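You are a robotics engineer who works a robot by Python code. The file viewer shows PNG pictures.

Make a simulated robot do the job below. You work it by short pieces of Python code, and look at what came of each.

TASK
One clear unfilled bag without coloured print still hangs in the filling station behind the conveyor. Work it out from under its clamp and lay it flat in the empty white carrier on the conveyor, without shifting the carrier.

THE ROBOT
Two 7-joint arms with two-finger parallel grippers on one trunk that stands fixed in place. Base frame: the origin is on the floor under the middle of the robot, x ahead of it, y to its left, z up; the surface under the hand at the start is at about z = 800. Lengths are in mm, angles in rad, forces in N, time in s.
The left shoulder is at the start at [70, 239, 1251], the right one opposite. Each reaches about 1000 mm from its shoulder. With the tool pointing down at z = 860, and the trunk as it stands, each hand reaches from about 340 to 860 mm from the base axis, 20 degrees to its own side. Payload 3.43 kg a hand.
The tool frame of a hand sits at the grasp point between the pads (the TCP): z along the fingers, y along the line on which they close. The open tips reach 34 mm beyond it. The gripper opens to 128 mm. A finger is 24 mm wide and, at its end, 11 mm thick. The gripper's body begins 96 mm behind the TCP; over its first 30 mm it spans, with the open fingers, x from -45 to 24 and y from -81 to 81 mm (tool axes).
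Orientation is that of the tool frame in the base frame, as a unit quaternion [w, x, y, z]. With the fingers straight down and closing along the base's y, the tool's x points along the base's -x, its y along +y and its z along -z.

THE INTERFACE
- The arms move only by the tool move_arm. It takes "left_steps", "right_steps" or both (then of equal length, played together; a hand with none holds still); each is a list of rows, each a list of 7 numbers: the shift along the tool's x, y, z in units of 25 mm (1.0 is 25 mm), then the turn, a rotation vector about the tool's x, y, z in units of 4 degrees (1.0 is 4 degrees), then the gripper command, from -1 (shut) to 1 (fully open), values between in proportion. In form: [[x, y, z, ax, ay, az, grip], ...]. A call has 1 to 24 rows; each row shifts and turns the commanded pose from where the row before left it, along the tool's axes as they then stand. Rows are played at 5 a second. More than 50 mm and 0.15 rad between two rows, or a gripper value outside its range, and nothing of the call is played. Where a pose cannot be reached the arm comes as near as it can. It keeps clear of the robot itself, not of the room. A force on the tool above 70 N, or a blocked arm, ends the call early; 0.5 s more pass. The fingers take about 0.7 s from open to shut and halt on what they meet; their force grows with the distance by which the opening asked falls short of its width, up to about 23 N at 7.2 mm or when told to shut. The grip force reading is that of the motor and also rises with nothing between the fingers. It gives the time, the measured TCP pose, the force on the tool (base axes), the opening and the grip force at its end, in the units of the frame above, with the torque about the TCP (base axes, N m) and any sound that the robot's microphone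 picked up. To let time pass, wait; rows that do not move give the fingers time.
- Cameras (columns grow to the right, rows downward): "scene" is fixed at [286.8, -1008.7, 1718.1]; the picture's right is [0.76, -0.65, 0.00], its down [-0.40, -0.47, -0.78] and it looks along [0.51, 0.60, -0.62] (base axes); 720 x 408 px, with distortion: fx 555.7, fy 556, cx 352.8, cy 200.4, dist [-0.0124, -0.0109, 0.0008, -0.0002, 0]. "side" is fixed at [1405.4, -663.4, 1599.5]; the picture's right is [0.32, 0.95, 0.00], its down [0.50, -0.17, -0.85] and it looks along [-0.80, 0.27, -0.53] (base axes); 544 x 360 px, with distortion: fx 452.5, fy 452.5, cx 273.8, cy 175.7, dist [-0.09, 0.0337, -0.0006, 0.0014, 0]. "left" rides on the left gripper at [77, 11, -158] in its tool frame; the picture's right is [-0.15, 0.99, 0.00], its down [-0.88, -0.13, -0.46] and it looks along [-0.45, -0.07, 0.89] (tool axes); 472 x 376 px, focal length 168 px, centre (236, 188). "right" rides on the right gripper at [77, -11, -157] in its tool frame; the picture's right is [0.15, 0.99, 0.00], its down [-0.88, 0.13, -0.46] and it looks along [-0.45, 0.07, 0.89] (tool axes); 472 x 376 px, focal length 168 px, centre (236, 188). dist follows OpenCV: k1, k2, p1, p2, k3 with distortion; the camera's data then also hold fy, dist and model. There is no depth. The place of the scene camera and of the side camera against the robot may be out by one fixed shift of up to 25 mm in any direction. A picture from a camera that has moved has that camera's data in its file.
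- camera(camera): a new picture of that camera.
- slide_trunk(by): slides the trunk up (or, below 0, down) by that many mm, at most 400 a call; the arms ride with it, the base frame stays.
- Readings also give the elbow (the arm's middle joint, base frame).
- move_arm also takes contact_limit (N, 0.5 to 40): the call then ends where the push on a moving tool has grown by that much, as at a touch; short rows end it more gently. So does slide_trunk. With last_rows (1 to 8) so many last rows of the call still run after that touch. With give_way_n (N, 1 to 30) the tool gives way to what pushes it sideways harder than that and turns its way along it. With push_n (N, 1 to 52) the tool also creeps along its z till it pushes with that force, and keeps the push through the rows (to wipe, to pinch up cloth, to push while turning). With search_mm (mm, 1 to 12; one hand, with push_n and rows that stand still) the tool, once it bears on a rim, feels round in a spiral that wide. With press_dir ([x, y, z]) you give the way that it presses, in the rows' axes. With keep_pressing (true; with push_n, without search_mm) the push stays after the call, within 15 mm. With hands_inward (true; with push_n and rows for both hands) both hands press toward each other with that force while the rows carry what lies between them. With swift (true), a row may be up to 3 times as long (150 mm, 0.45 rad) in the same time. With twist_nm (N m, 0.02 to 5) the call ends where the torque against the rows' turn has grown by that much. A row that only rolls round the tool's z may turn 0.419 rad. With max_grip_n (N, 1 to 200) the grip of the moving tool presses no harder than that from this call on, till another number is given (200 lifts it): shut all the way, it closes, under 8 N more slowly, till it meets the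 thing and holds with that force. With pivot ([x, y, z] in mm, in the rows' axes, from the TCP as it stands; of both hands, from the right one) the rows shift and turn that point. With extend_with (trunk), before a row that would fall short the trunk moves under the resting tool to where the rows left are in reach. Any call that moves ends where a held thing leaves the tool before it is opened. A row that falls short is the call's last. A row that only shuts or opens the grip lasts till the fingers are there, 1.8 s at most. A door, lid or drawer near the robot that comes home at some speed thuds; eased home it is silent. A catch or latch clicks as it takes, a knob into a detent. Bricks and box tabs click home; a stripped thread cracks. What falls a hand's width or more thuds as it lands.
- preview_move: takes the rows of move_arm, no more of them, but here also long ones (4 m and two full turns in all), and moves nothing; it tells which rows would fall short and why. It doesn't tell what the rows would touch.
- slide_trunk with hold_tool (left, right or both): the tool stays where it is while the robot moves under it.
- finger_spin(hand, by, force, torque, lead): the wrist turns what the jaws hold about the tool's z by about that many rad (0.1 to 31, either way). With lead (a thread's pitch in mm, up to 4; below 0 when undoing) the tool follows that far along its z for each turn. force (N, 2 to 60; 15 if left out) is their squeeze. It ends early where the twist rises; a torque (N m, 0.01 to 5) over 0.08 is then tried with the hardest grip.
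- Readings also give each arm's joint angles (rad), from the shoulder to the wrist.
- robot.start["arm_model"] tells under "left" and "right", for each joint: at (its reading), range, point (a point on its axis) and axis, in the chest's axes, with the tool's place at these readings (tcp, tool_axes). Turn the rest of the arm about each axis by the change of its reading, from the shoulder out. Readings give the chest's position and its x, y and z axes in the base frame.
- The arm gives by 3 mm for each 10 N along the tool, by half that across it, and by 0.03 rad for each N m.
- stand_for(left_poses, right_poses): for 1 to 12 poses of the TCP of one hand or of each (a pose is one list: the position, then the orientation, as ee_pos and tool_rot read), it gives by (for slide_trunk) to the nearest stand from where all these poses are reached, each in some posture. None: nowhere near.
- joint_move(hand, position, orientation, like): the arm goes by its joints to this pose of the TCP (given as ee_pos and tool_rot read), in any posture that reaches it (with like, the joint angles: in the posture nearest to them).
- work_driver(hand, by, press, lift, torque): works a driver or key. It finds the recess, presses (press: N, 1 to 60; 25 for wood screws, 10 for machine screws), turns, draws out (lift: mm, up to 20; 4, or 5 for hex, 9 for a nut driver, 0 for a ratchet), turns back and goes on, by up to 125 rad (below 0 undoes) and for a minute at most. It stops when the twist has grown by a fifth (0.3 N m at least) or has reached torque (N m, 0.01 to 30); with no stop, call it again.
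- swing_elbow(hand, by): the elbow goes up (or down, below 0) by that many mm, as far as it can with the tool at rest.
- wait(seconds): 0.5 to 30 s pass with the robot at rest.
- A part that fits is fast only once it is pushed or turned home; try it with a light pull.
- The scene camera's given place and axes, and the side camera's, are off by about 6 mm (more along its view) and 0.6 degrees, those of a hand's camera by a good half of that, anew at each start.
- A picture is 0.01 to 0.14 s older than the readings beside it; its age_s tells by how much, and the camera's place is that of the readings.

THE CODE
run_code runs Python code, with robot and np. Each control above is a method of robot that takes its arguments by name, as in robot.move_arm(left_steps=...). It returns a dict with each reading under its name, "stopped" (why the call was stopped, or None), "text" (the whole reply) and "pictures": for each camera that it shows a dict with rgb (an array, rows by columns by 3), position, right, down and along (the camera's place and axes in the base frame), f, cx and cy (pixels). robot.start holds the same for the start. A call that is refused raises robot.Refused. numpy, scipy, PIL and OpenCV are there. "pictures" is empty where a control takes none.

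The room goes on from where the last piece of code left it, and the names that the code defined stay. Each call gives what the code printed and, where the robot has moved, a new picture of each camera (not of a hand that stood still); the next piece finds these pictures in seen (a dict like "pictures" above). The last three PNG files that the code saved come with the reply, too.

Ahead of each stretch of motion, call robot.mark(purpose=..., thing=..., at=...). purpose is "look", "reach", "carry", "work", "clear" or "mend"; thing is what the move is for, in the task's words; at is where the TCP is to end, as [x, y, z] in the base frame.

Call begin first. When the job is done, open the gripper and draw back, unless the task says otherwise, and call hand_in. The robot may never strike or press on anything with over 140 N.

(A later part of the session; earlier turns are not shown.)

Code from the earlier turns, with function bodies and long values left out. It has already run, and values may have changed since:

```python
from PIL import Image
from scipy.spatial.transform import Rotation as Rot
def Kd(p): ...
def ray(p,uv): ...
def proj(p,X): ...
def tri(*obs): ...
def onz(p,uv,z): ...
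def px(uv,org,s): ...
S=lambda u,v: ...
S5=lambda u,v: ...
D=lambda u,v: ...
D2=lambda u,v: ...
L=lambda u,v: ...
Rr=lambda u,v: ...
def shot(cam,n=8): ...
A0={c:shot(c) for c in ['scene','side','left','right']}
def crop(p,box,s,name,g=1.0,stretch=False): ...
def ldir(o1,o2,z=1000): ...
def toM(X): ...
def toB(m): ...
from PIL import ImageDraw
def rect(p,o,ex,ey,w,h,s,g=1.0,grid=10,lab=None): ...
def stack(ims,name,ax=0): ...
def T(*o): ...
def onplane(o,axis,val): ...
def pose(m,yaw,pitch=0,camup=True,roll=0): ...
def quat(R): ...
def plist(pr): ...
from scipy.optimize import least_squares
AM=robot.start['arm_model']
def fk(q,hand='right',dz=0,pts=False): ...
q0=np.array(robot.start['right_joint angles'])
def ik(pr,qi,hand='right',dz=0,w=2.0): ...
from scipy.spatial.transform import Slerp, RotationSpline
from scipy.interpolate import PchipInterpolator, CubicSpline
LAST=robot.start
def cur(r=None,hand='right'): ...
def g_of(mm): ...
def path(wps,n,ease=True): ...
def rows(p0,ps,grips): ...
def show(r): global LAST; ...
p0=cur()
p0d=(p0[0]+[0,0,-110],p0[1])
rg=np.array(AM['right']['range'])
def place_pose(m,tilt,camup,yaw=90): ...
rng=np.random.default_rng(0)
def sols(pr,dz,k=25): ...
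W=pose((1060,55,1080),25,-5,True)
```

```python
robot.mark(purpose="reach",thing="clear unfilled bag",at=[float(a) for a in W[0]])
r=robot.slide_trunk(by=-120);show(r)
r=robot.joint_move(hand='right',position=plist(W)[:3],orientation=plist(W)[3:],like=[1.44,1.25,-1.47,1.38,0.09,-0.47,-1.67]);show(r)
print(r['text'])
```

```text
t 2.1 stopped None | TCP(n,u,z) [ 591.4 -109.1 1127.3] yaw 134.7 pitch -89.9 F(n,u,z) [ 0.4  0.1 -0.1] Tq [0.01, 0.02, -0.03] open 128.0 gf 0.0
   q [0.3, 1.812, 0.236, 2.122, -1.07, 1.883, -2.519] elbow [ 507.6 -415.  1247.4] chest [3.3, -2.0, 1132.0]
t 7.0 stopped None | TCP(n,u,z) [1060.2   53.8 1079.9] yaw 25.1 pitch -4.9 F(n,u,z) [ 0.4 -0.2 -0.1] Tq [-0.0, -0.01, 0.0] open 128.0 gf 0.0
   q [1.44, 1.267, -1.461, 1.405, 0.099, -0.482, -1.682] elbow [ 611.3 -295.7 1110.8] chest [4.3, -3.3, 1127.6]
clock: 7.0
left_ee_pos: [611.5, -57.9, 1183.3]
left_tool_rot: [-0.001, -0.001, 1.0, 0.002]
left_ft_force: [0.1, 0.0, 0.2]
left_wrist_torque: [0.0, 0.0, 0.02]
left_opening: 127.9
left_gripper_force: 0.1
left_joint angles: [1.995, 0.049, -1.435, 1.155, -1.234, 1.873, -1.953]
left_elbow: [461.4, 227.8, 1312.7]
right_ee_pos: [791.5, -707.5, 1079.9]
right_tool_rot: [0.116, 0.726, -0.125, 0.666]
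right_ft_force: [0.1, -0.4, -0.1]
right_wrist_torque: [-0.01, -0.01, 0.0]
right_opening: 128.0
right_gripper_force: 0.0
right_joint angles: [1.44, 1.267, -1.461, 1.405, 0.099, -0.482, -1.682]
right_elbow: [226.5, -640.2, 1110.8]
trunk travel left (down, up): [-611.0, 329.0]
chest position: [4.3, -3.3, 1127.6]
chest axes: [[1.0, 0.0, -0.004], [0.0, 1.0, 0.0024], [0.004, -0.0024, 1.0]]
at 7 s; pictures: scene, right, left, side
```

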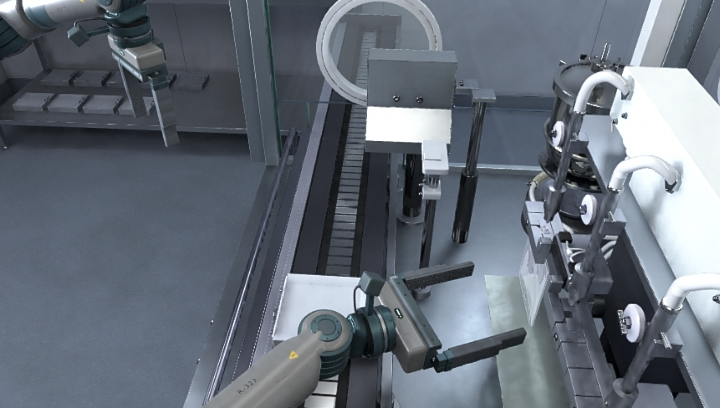

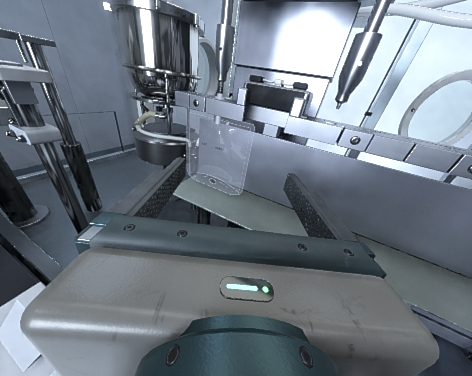

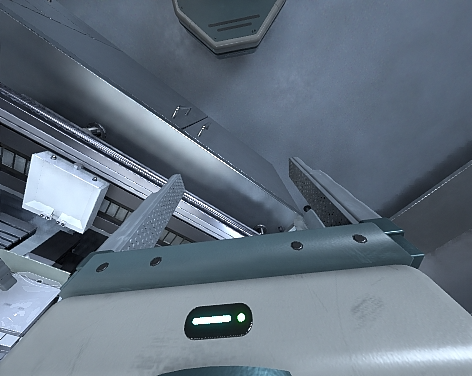

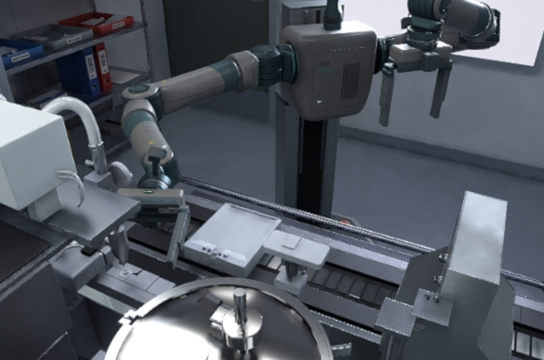

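```python
A1={c:shot(c) for c in ['scene','side','left','right']}
R1=LAST
crop(A1['right'],(160,60,320,240),7.5,'a.png')
rect(A1['right'],(1156,240,1230),(0,-1,0),(0,0,-1),340,270,4.6,0.9).save('b.png')
crop(A1['right'],(260,70,420,190),9,'c.png')
```

```text
at 7 s; pictures: a.png, b.png, c.png
```

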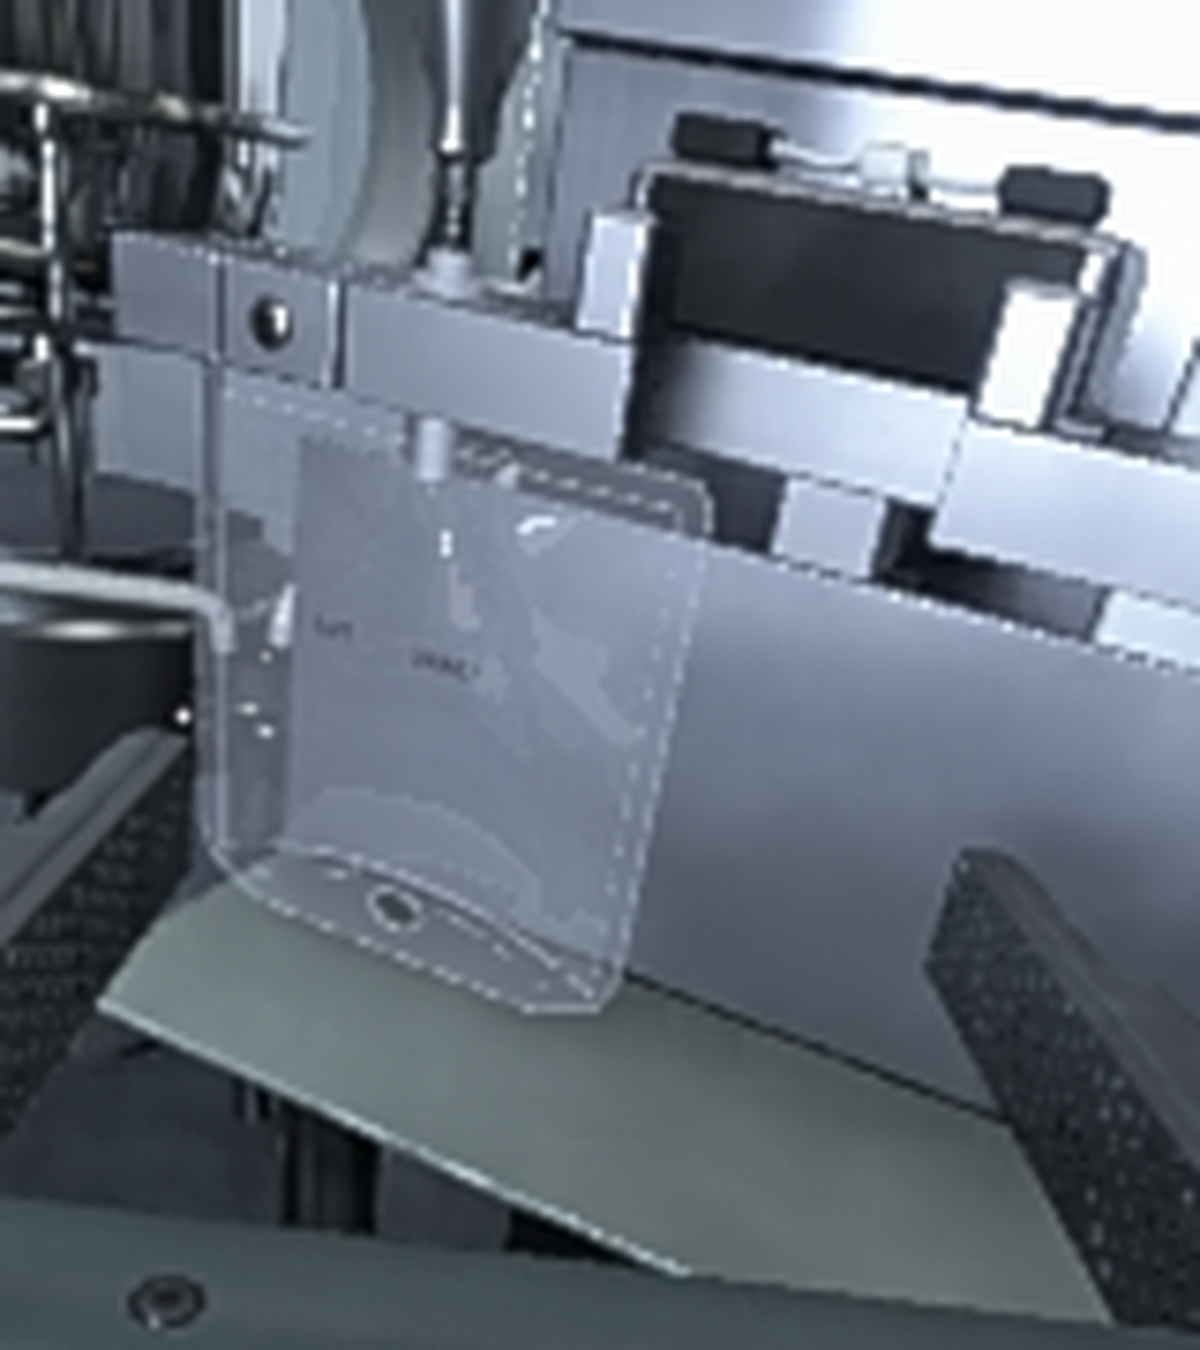

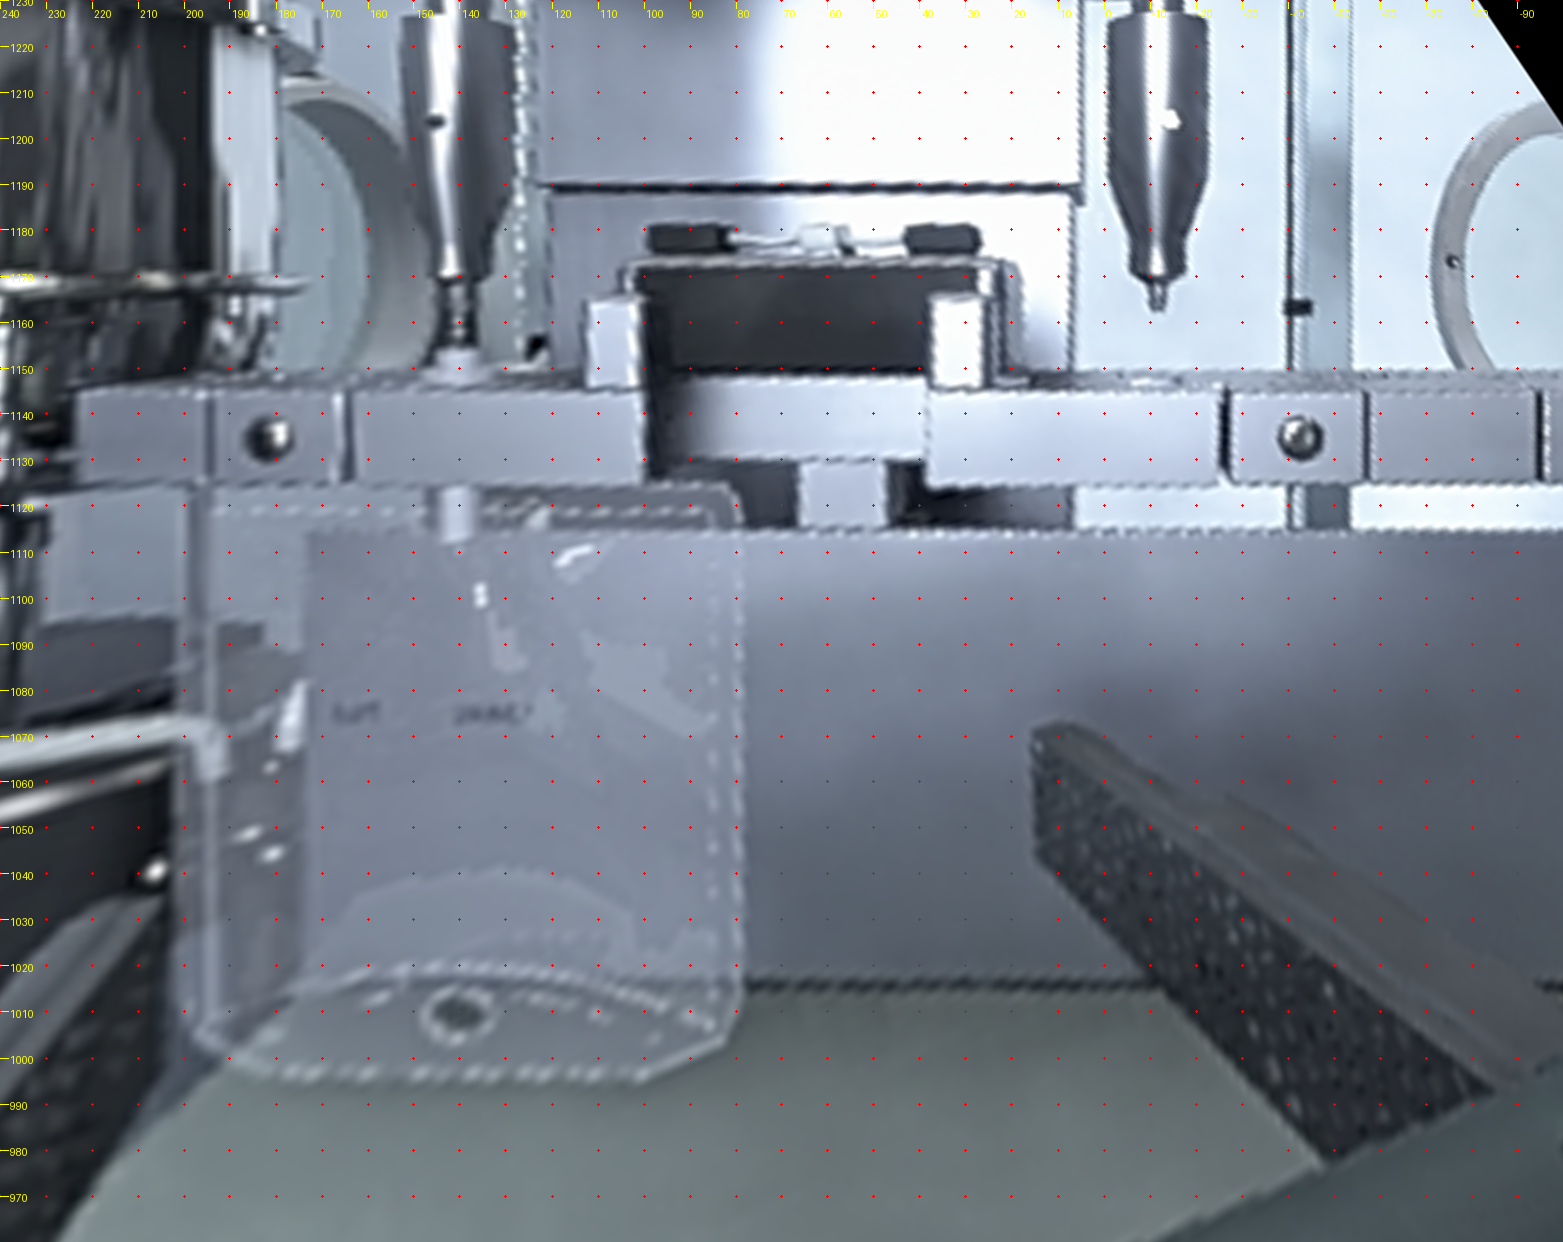

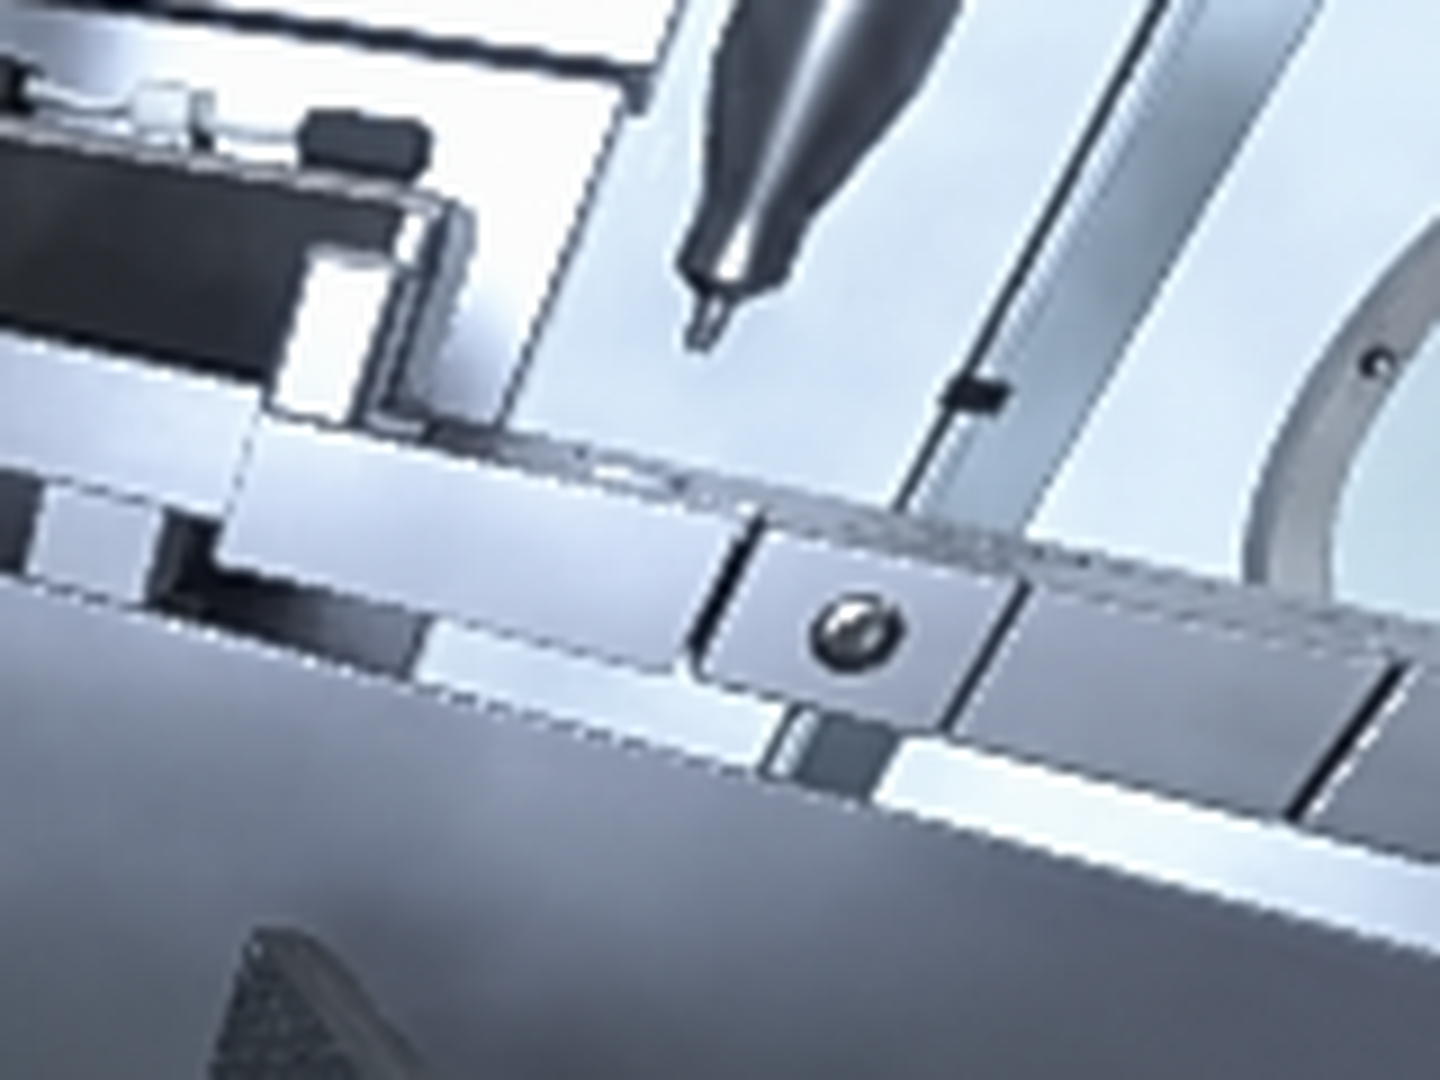

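```python
def tipc(r,hand,op=None):
    p,R=cur(r,hand);h=(op or r[hand+'_opening'])/2
    return {(sx,sy,o):p+R@[12*sx,sy*(h+o),34] for sx in(1,-1) for sy in (1,-1) for o in (0,11)}
def patch(p,c,rad=20,s=10,pts=(),lab=''):
    x0,y0=int(round(c[0]))-rad,int(round(c[1]))-rad
    a=np.pad(p['rgb'],((60,60),(60,60),(0,0)))[y0+60:y0+60+2*rad,x0+60:x0+60+2*rad].astype(float)
    lo,hi=np.percentile(a,[0.5,99.5]);a=(np.clip((a-lo)/(hi-lo+1),0,1)**0.8*255).astype(np.uint8)
    im=Image.fromarray(a).resize((2*rad*s,2*rad*s),Image.BICUBIC);d=ImageDraw.Draw(im)
    for X in pts:
        u,v=proj(p,X)[0];u=(u-x0+.5)*s;v=(v-y0+.5)*s;d.ellipse([u-2,v-2,u+2,v+2],fill='red')
    d.text((3,3),'%s %d,%d'%(lab,x0,y0),fill='yellow');return im
def sheet(ims,nc,name):
    w,h=ims[0].size;S_=Image.new('RGB',(w*nc,h*((len(ims)+nc-1)//nc)))
    for i,m in enumerate(ims):S_.paste(m,(w*(i%nc),h*(i//nc)))
    S_.save(name)
ims=[]
for A,r,cam,hand in [(A1,R1,'scene','right'),(A1,R1,'right','right'),(A1,R1,'scene','left'),(A1,R1,'left','left'),(A1,R1,'side','left'),(A0,robot.start,'side','right'),(A1,R1,'side','right'),(A0,robot.start,'scene','right'),(A0,robot.start,'scene','left'),(A0,robot.start,'right','right')]:
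    t=tipc(r,hand)
    for sy in (1,-1):
        pts=[v for k,v in t.items() if k[1]==sy];c=proj(A[cam],np.mean(pts,0))[0]
        ims.append(patch(A[cam],c,pts=pts,lab='%s %s %d'%(cam,hand,sy)))
sheet(ims[:12],4,'a.png');sheet(ims[12:],4,'b.png')
```

```text
at 7 s; pictures: a.png, b.png
```

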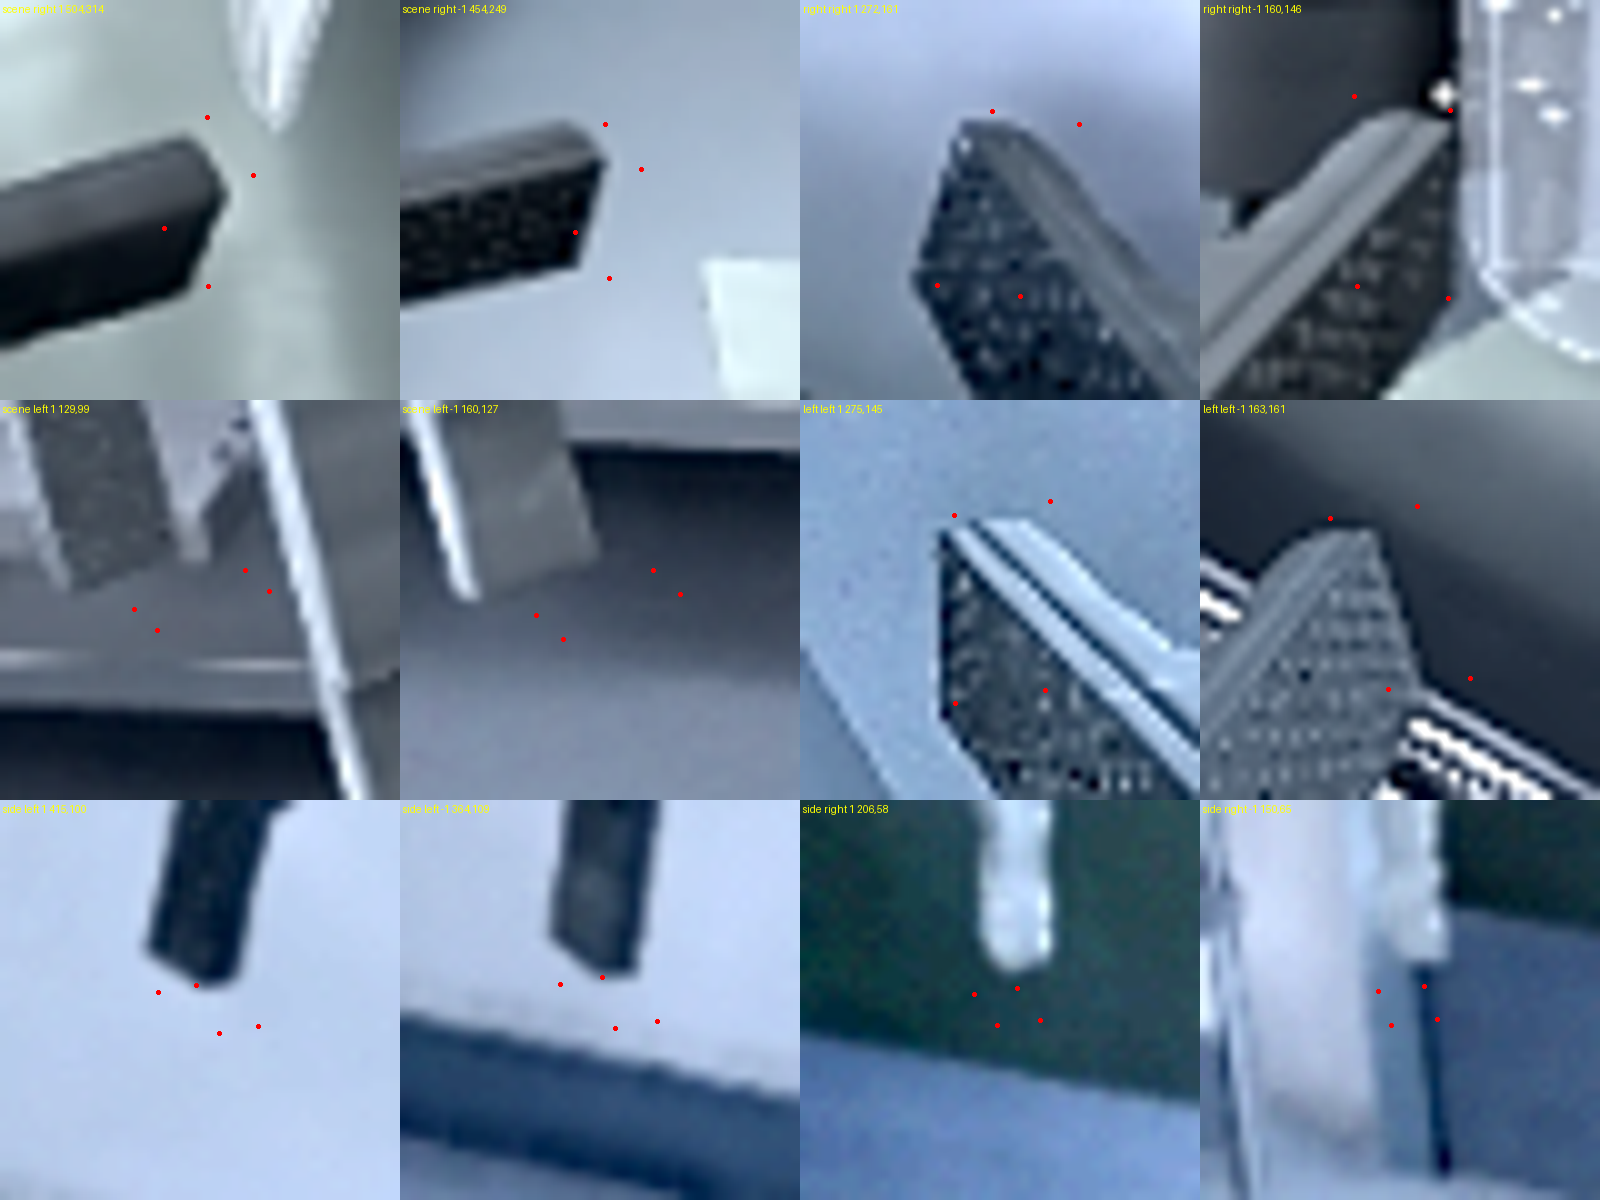

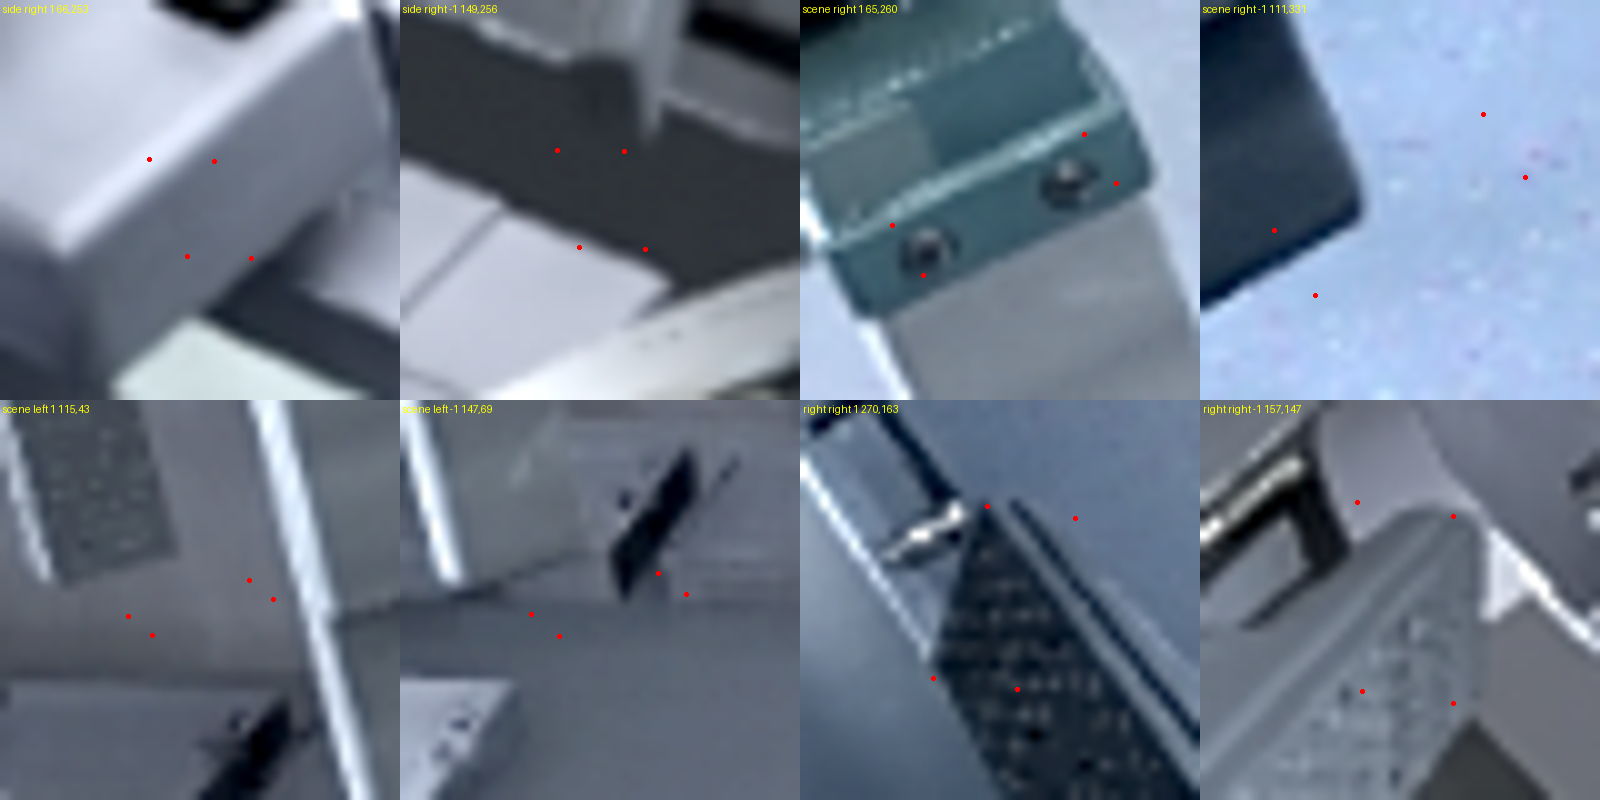

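```python
views={'sc':A0['scene'],'sd':A0['side'],'l0':A0['left'],'r0':A0['right'],'r1':A1['right'],'l1':A1['left']}
def o(v,uv,org,s): return (v,px(uv,org,s))
r1a=lambda u,v:o('r1',(u,v),(160,60),7.5); r1c=lambda u,v:o('r1',(u,v),(260,70),9)
s12=lambda u,v:o('sc',(u,v),(505,180),12); s9=lambda u,v:o('sc',(u,v),(530,260),9); s5=lambda u,v:o('sc',(u,v),(470,160),5); s10=lambda u,v:o('sc',(u,v),(260,260),10)
d7=lambda u,v:o('sd',(u,v),(60,190),7); l13=lambda u,v:o('l0',(u,v),(0,230),13); l5=lambda u,v:o('l0',(u,v),(0,60),5); r14=lambda u,v:o('r0',(u,v),(0,230),14)
feats={'screw1':[s12(268,505),r1a(270,322),l13(603,730)],'screw2':[s9(233,692),r1c(856,632),r14(708,640)],
'far':[s12(246,256),d7(812,660),r1a(113,236)],'jawbot':[s12(366,1003),r1a(620,457)],'noz2':[s9(378,415),r1c(697,350)],
'hole':[s5(279,688),r1a(395,908),l13(955,265)],'green':[s5(73,575),r1a(98,1002),l13(1285,185)],
'spout':[s12(503,598),d7(460,572),r1a(450,250)],'gap':[s12(305,540),d7(578,555),r1a(341,283),l13(488,745)],
'gap2':[s9(228,562),r1c(757,525),r14(535,662)],
'c0':[s10(280,135),d7(1552,208),l5(675,535)],'c1':[s10(1220,187),d7(1297,545),l5(556,743)],'c2':[s10(1183,866),d7(865,385),l5(328,630)],'c3':[s10(127,792),d7(1160,95),l5(395,413)]}
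known=[]
def kn(v,r,hand,key,uv,org): known.append((v,px(uv,org,10),tipc(r,hand)[key]))
kn('sc',R1,'right',(1,1,0),(187,135),(504,314));kn('sc',R1,'right',(1,1,11),(230,190),(504,314));kn('sc',R1,'right',(-1,1,11),(190,292),(504,314))
kn('sc',R1,'right',(1,-1,11),(170,118),(454,249));kn('sc',R1,'right',(1,-1,0),(207,160),(454,249));kn('sc',R1,'right',(-1,-1,0),(179,267),(454,249))
def knmid(v,r,hand,sy,d):
    X=np.mean([x for k,x in tipc(r,hand).items() if k[1]==sy],0);known.append((v,proj(views[v],X)[0]+np.array(d)/10,X))
knmid('sc',R1,'left',1,(-85,-33));knmid('sc',R1,'left',-1,(-82,-37));knmid('sc',robot.start,'left',1,(-92,-47));knmid('sc',robot.start,'left',-1,(-93,-46))
knmid('sd',R1,'left',1,(-16,-43));knmid('sd',R1,'left',-1,(-14,-46));knmid('sd',robot.start,'right',1,(8,-54));knmid('sd',robot.start,'right',-1,(8,-58))
knmid('sc',robot.start,'right',-1,(-155,35))
vk=list(views);fkz=list(feats)
def adj(p,d):
    q=dict(p);R=Rot.from_rotvec(d[3:]).as_matrix();q['position']=p['position']+d[:3]
    for k in('right','down','along'):q[k]=R@p[k]
    return q
X0=np.array([tri(*[(views[v],uv) for v,uv in feats[k]])[0] for k in fkz])
def res(x):
    ds=x[:36].reshape(6,6);sh=x[36:39];Xs=x[39:].reshape(-1,3);V={k:adj(views[k],ds[i]) for i,k in enumerate(vk)};out=[]
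    for X,k in zip(Xs,fkz):
        for v,uv in feats[k]: out+=list((proj(V[v],X)[0]-uv)/0.6)
    for v,uv,X in known: out+=list((proj(V[v],X)[0]-uv)/1.0)
    for i,k in enumerate(vk):
        if k in('sc','sd'): out+=list((ds[i,:3]-sh)/5)+list(ds[i,3:]/0.008)
        else: out+=list(ds[i,:3]/2.5)+list(ds[i,3:]/0.005)
    return np.r_[out,sh/15]
s=least_squares(res,np.r_[np.zeros(39),X0.ravel()],loss='soft_l1',x_scale='jac')
ds=s.x[:36].reshape(6,6);CORR=dict(zip(vk,ds));V={k:adj(views[k],CORR[k]) for k in vk}
for k in vk:print(k,toM(CORR[k][:3]),np.round(np.degrees(CORR[k][3:]),2).tolist())
F=dict(zip(fkz,toM(s.x[39:].reshape(-1,3))))
for k in F:print(k,F[k])
print(np.sqrt(np.mean(s.fun**2)),np.abs(s.fun).max())
def op(ob,ax,val): return onplane((V[ob[0]],ob[1]),ax,val)
def line_nz(*obs):
    A=[];b=[]
    for v,uv in obs:
        a,d=ray(V[v],uv);a=toM(a);d=toM(d);nrm=np.array([d[2],-d[0]]);nrm/=np.linalg.norm(nrm);A.append(nrm);b.append(nrm@a[[0,2]])
    x=np.linalg.lstsq(np.array(A),np.array(b),rcond=None)[0];return x,np.array(A)@x-b
r45=lambda u,v:o('r0',(u,v),(0,80),4.5)
print('wall bottom',line_nz(r1a(640,977),r1a(990,1118),l13(250,5),l13(680,180),r45(62,508),r45(345,695)))
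print('green front',line_nz(r1a(100,1003),r1a(685,1272),l13(850,5),s5(165,1235),r45(128,420),r45(410,622),d7(180,665)))
nb=F['spout'][0]
print('bag edges',op(r1a(708,530),0,nb),op(r1a(625,965),0,nb),op(r1a(197,400),0,nb),op(r1a(198,820),0,nb),op(r1a(400,962),0,nb),op(r1a(660,468),0,nb))
```

```text
sc [  9.   17.4 -10.6] [-0.22, 0.3, 0.02]
sd [14.8 10.1 -7.4] [0.24, -0.03, 0.23]
l0 [-0.2 -0.1 -1.2] [0.39, 0.21, -0.04]
r0 [0.3 2.6 2.2] [-0.07, -1.07, 9.26]
r1 [-4.6 -1.5  2.3] [0.44, -0.17, 0.03]
l1 [ 0.  0. -0.] [-0.0, 0.0, 0.0]
screw1 [1143.4  174.8 1139.4]
screw2 [1143.2  -42.1 1137.3]
far [1146.1  217.3 1148. ]
jawbot [1143.9   95.4 1129.4]
noz2 [1163.4  -13.5 1163.6]
hole [1162.1  145.1 1003.7]
green [1103.8  204.7  983.8]
spout [1164.2  146.2 1155.5]
gap [1143.9  158.6 1148.4]
gap2 [1143.7  -27.2 1146.7]
c0 [750.4 192.2 977.6]
c1 [921.  192.2 978.1]
c2 [920.2  45.8 978.1]
c3 [751.8  46.5 978.7]
3.491434273950099 32.33597221498065
wall bottom (array([1110.9, 1045. ]), array([-0.1, -1.6, -4.5, -3.6, 10.4, -0.5]))
green front (array([1103. ,  990.1]), array([-1.6, -2.7, -3.1, -2.5, 11.9, -2.8,  2.3]))
bag edges [1164.2   82.6 1116. ] [1164.2   82.4 1011.9] [1164.2  210.9 1116.1] [1164.2  212.9 1007.1] [1164.2  145.2  987.5] [1164.2   95.  1125.4]
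at 7 s; pictures: none, as the robot has not moved
```

```python
for k in('screw2','gap2'):feats[k]=feats[k][:2]
X0=np.array([tri(*[(views[v],uv) for v,uv in feats[k]])[0] for k in fkz])
s=least_squares(res,np.r_[np.zeros(39),X0.ravel()],loss='soft_l1',x_scale='jac')
ds=s.x[:36].reshape(6,6);CORR=dict(zip(vk,ds));V={k:adj(views[k],CORR[k]) for k in vk}
for k in vk:print(k,toM(CORR[k][:3]),np.round(np.degrees(CORR[k][3:]),2).tolist())
F=dict(zip(fkz,toM(s.x[39:].reshape(-1,3))))
for k in F:print(k,F[k])
print(np.sqrt(np.mean(s.fun**2)),np.abs(s.fun).max())
print('wall bottom',line_nz(r1a(640,977),r1a(990,1118),l13(250,5),l13(680,180),r45(62,508),r45(345,695)))
print('green front',line_nz(r1a(100,1003),r1a(685,1272),l13(850,5),s5(165,1235),r45(128,420),r45(410,622),d7(180,665)))
nb=F['spout'][0]
print('bag edges',op(r1a(708,530),0,nb),op(r1a(625,965),0,nb),op(r1a(197,400),0,nb),op(r1a(198,820),0,nb),op(r1a(400,962),0,nb),op(r1a(660,468),0,nb))
ug=F['green'][1]
print('green end profile',[op(r1a(*a),1,ug) for a in [(98,1002),(140,940),(215,880),(285,845),(298,436)]])
print('wall from side?',op(d7(125,712),2,1110),op(d7(450,870),2,1110),line_nz(d7(125,712),d7(450,870),r1a(298,436),r1a(1000,615)))
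```

```text
sc [  9.   17.7 -10.2] [-0.24, 0.3, 0.03]
sd [14.6 10.4 -7.4] [0.23, -0.03, 0.25]
l0 [-0.2 -0.1 -1.2] [0.39, 0.21, -0.03]
r0 [0. 0. 0.] [0.0, 0.0, -0.0]
r1 [-4.5 -1.2  2.3] [0.41, -0.16, 0.03]
l1 [ 0.  0. -0.] [0.0, 0.0, -0.0]
screw1 [1143.4  175.  1139.5]
screw2 [1143.4  -42.  1137.5]
far [1146.1  217.5 1148. ]
jawbot [1143.9   95.6 1129.4]
noz2 [1163.5  -13.3 1163.7]
hole [1162.1  145.3 1003.7]
green [1103.8  204.9  983.8]
spout [1164.2  146.5 1155.6]
gap [1144.   158.8 1148.5]
gap2 [1143.7  -26.7 1146.8]
c0 [750.4 192.2 977.5]
c1 [921.1 192.3 978.1]
c2 [920.2  45.9 978.1]
c3 [751.8  46.6 978.7]
1.218570779487144 7.940327119268318
wall bottom (array([1085.2, 1055.6]), array([ 5. ,  3.8, -0.3,  0.5, -5.3, -3.7]))
green front (array([1102.2,  982.5]), array([ 4.5,  3.4,  3.7,  0.2, -6.4, -5.2, -0.9]))
bag edges [1164.2   82.8 1116.1] [1164.2   82.6 1012.1] [1164.2  211.1 1116.1] [1164.2  213.1 1007.2] [1164.2  145.4  987.6] [1164.2   95.2 1125.4]
green end profile [array([1115.2,  204.9,  976.1]), array([1131.2,  204.9,  987.2]), array([1161.2,  204.9,  992.4]), array([1193.1,  204.9,  990.9]), array([1194.6,  204.9, 1106.8])]
wall from side? [1195.7   72.6 1110. ] [1196.4  161.8 1110. ] (array([1194.4, 1107.1]), array([-0.3,  0.3, -0.2,  0.2]))
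at 7 s; pictures: none, as the robot has not moved
```

```python
def tip_pose(T,yaw,g,pitch=0):
    p,R=pose(T,yaw,pitch,True);return p-R@[0,g/2,34],R
def wd(pr): return np.linalg.norm(toM(pr[0]-236*pr[1][:,2])-np.array([219,-121,LAST['chest position'][2]]))
for Tt,g in [((1176,92,1090),128),((1147,110,1090),0)]:
    for yaw in (40,44,48,50,52,54,56,58,60):
        pr=tip_pose(Tt,yaw,g)
        if wd(pr)>785: continue
        print(Tt,g,yaw,toM(pr[0]),round(wd(pr)),robot.preview_move(right_steps=rows(cur(),path([cur(),pr],8),g))['text'][:200])
```

```text
(1176, 92, 1090) 128 40 [1108.8  119.2 1090. ] 716 every row is in reach
(1176, 92, 1090) 128 44 [1107.1  114.4 1090. ] 723 every row is in reach
(1176, 92, 1090) 128 48 [1105.7  109.6 1090. ] 732 every row is in reach
(1176, 92, 1090) 128 50 [1105.1  107.1 1090. ] 737 every row is in reach
(1176, 92, 1090) 128 52 [1104.6  104.6 1090. ] 742 every row is in reach
(1176, 92, 1090) 128 54 [1104.2  102.1 1090. ] 748 every row is in reach
(1176, 92, 1090) 128 56 [1103.9   99.6 1090. ] 754 every row is in reach
(1176, 92, 1090) 128 58 [1103.7   97.1 1090. ] 761 every row is in reach
(1176, 92, 1090) 128 60 [1103.6   94.6 1090. ] 768 every row is in reach
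(1147, 110, 1090) 0 40 [1121.    88.1 1090. ] 724 every row is in reach
(1147, 110, 1090) 0 44 [1122.5   86.4 1090. ] 736 every row is in reach
(1147, 110, 1090) 0 48 [1124.2   84.7 1090. ] 749 every row is in reach
(1147, 110, 1090) 0 50 [1125.1   84.  1090. ] 756 every row is in reach
(1147, 110, 1090) 0 52 [1126.1   83.2 1090. ] 763 every row is in reach
(1147, 110, 1090) 0 54 [1127.    82.5 1090. ] 770 every row is in reach
(1147, 110, 1090) 0 56 [1128.    81.8 1090. ] 778 right hand would fall short: row 8 (row 8: the arm is stretched; short by 4.0 mm and 0.017 rad; no clear posture reaches the last pose from here; it does with the tool turned by [0.0, 0.0, -0.524] rad
at 7 s; pictures: scene, side
```

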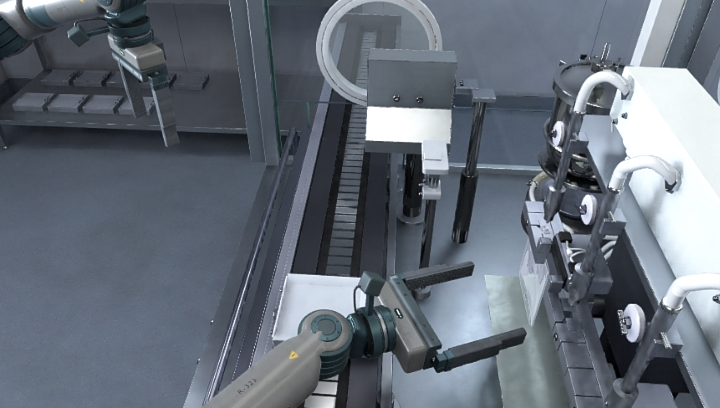

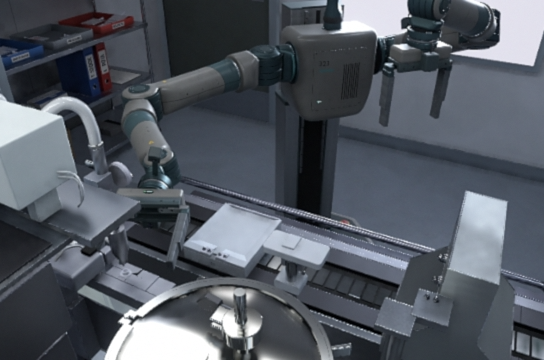

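```python
pr=tip_pose((1168,68,1090),52,128)
robot.mark(purpose="reach",thing="clear unfilled bag",at=[float(a) for a in pr[0]])
ps=path([cur(),pr],8)
print([toM(p+R@[0,75,34]) for p,R in ps])
r=robot.move_arm(right_steps=rows(cur(),ps,128));show(r)
def look(n=5):
    A={c:shot(c,n) for c in ['scene','side','right']}
    A['scene']=adj(A['scene'],CORR['sc']);A['side']=adj(A['side'],CORR['sd']);return A
A2=look();R2=LAST
def over(p,box,s,pts=(),g=1.0):
    im=crop(p,box,s,'/tmp/t.jpg',g);d=ImageDraw.Draw(im)
    for X in pts:
        u,v=proj(p,X)[0];u=(u-box[0]+.5)*s;v=(v-box[1]+.5)*s;d.ellipse([u-2,v-2,u+2,v+2],fill='red')
    return im
bagpts=[toB((1163,u,z)) for u in(82,146,210) for z in (1120,1090,1010)]+[toB(F[k]) for k in('screw1','jawbot','spout','hole')]
over(A2['right'],(180,40,380,260),6,bagpts+list(tipc(LAST,'right').values())).save('a.png')
over(A2['scene'],(430,190,610,360),7,bagpts+list(tipc(LAST,'right').values())).save('b.png')
```

```text
[array([1126.5,    3.8, 1077.8]), array([1134. ,   11. , 1079.3]), array([1143.1,   20.2, 1081.2]), array([1151.7,   29.7, 1083.2]), array([1160. ,   39.4, 1085.2]), array([1167.8,   49.2, 1087.4]), array([1173.8,   57.2, 1089.1]), array([1176.7,   61.2, 1090. ])]
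t 9.0 stopped None | TCP(n,u,z) [1097.3   82.9 1090. ] yaw 51.8 pitch 0.0 F(n,u,z) [-0.7 -0.8 -0.1] Tq [-0.0, -0.01, 0.01] open 128.0 gf 0.0
   q [1.466, 1.119, -1.489, 0.822, 0.075, 0.424, -1.677] elbow [ 632.6 -235.5 1111. ] chest [4.8, -3.5, 1127.6]
at 9 s; pictures: scene, right, side, a.png, b.png
```

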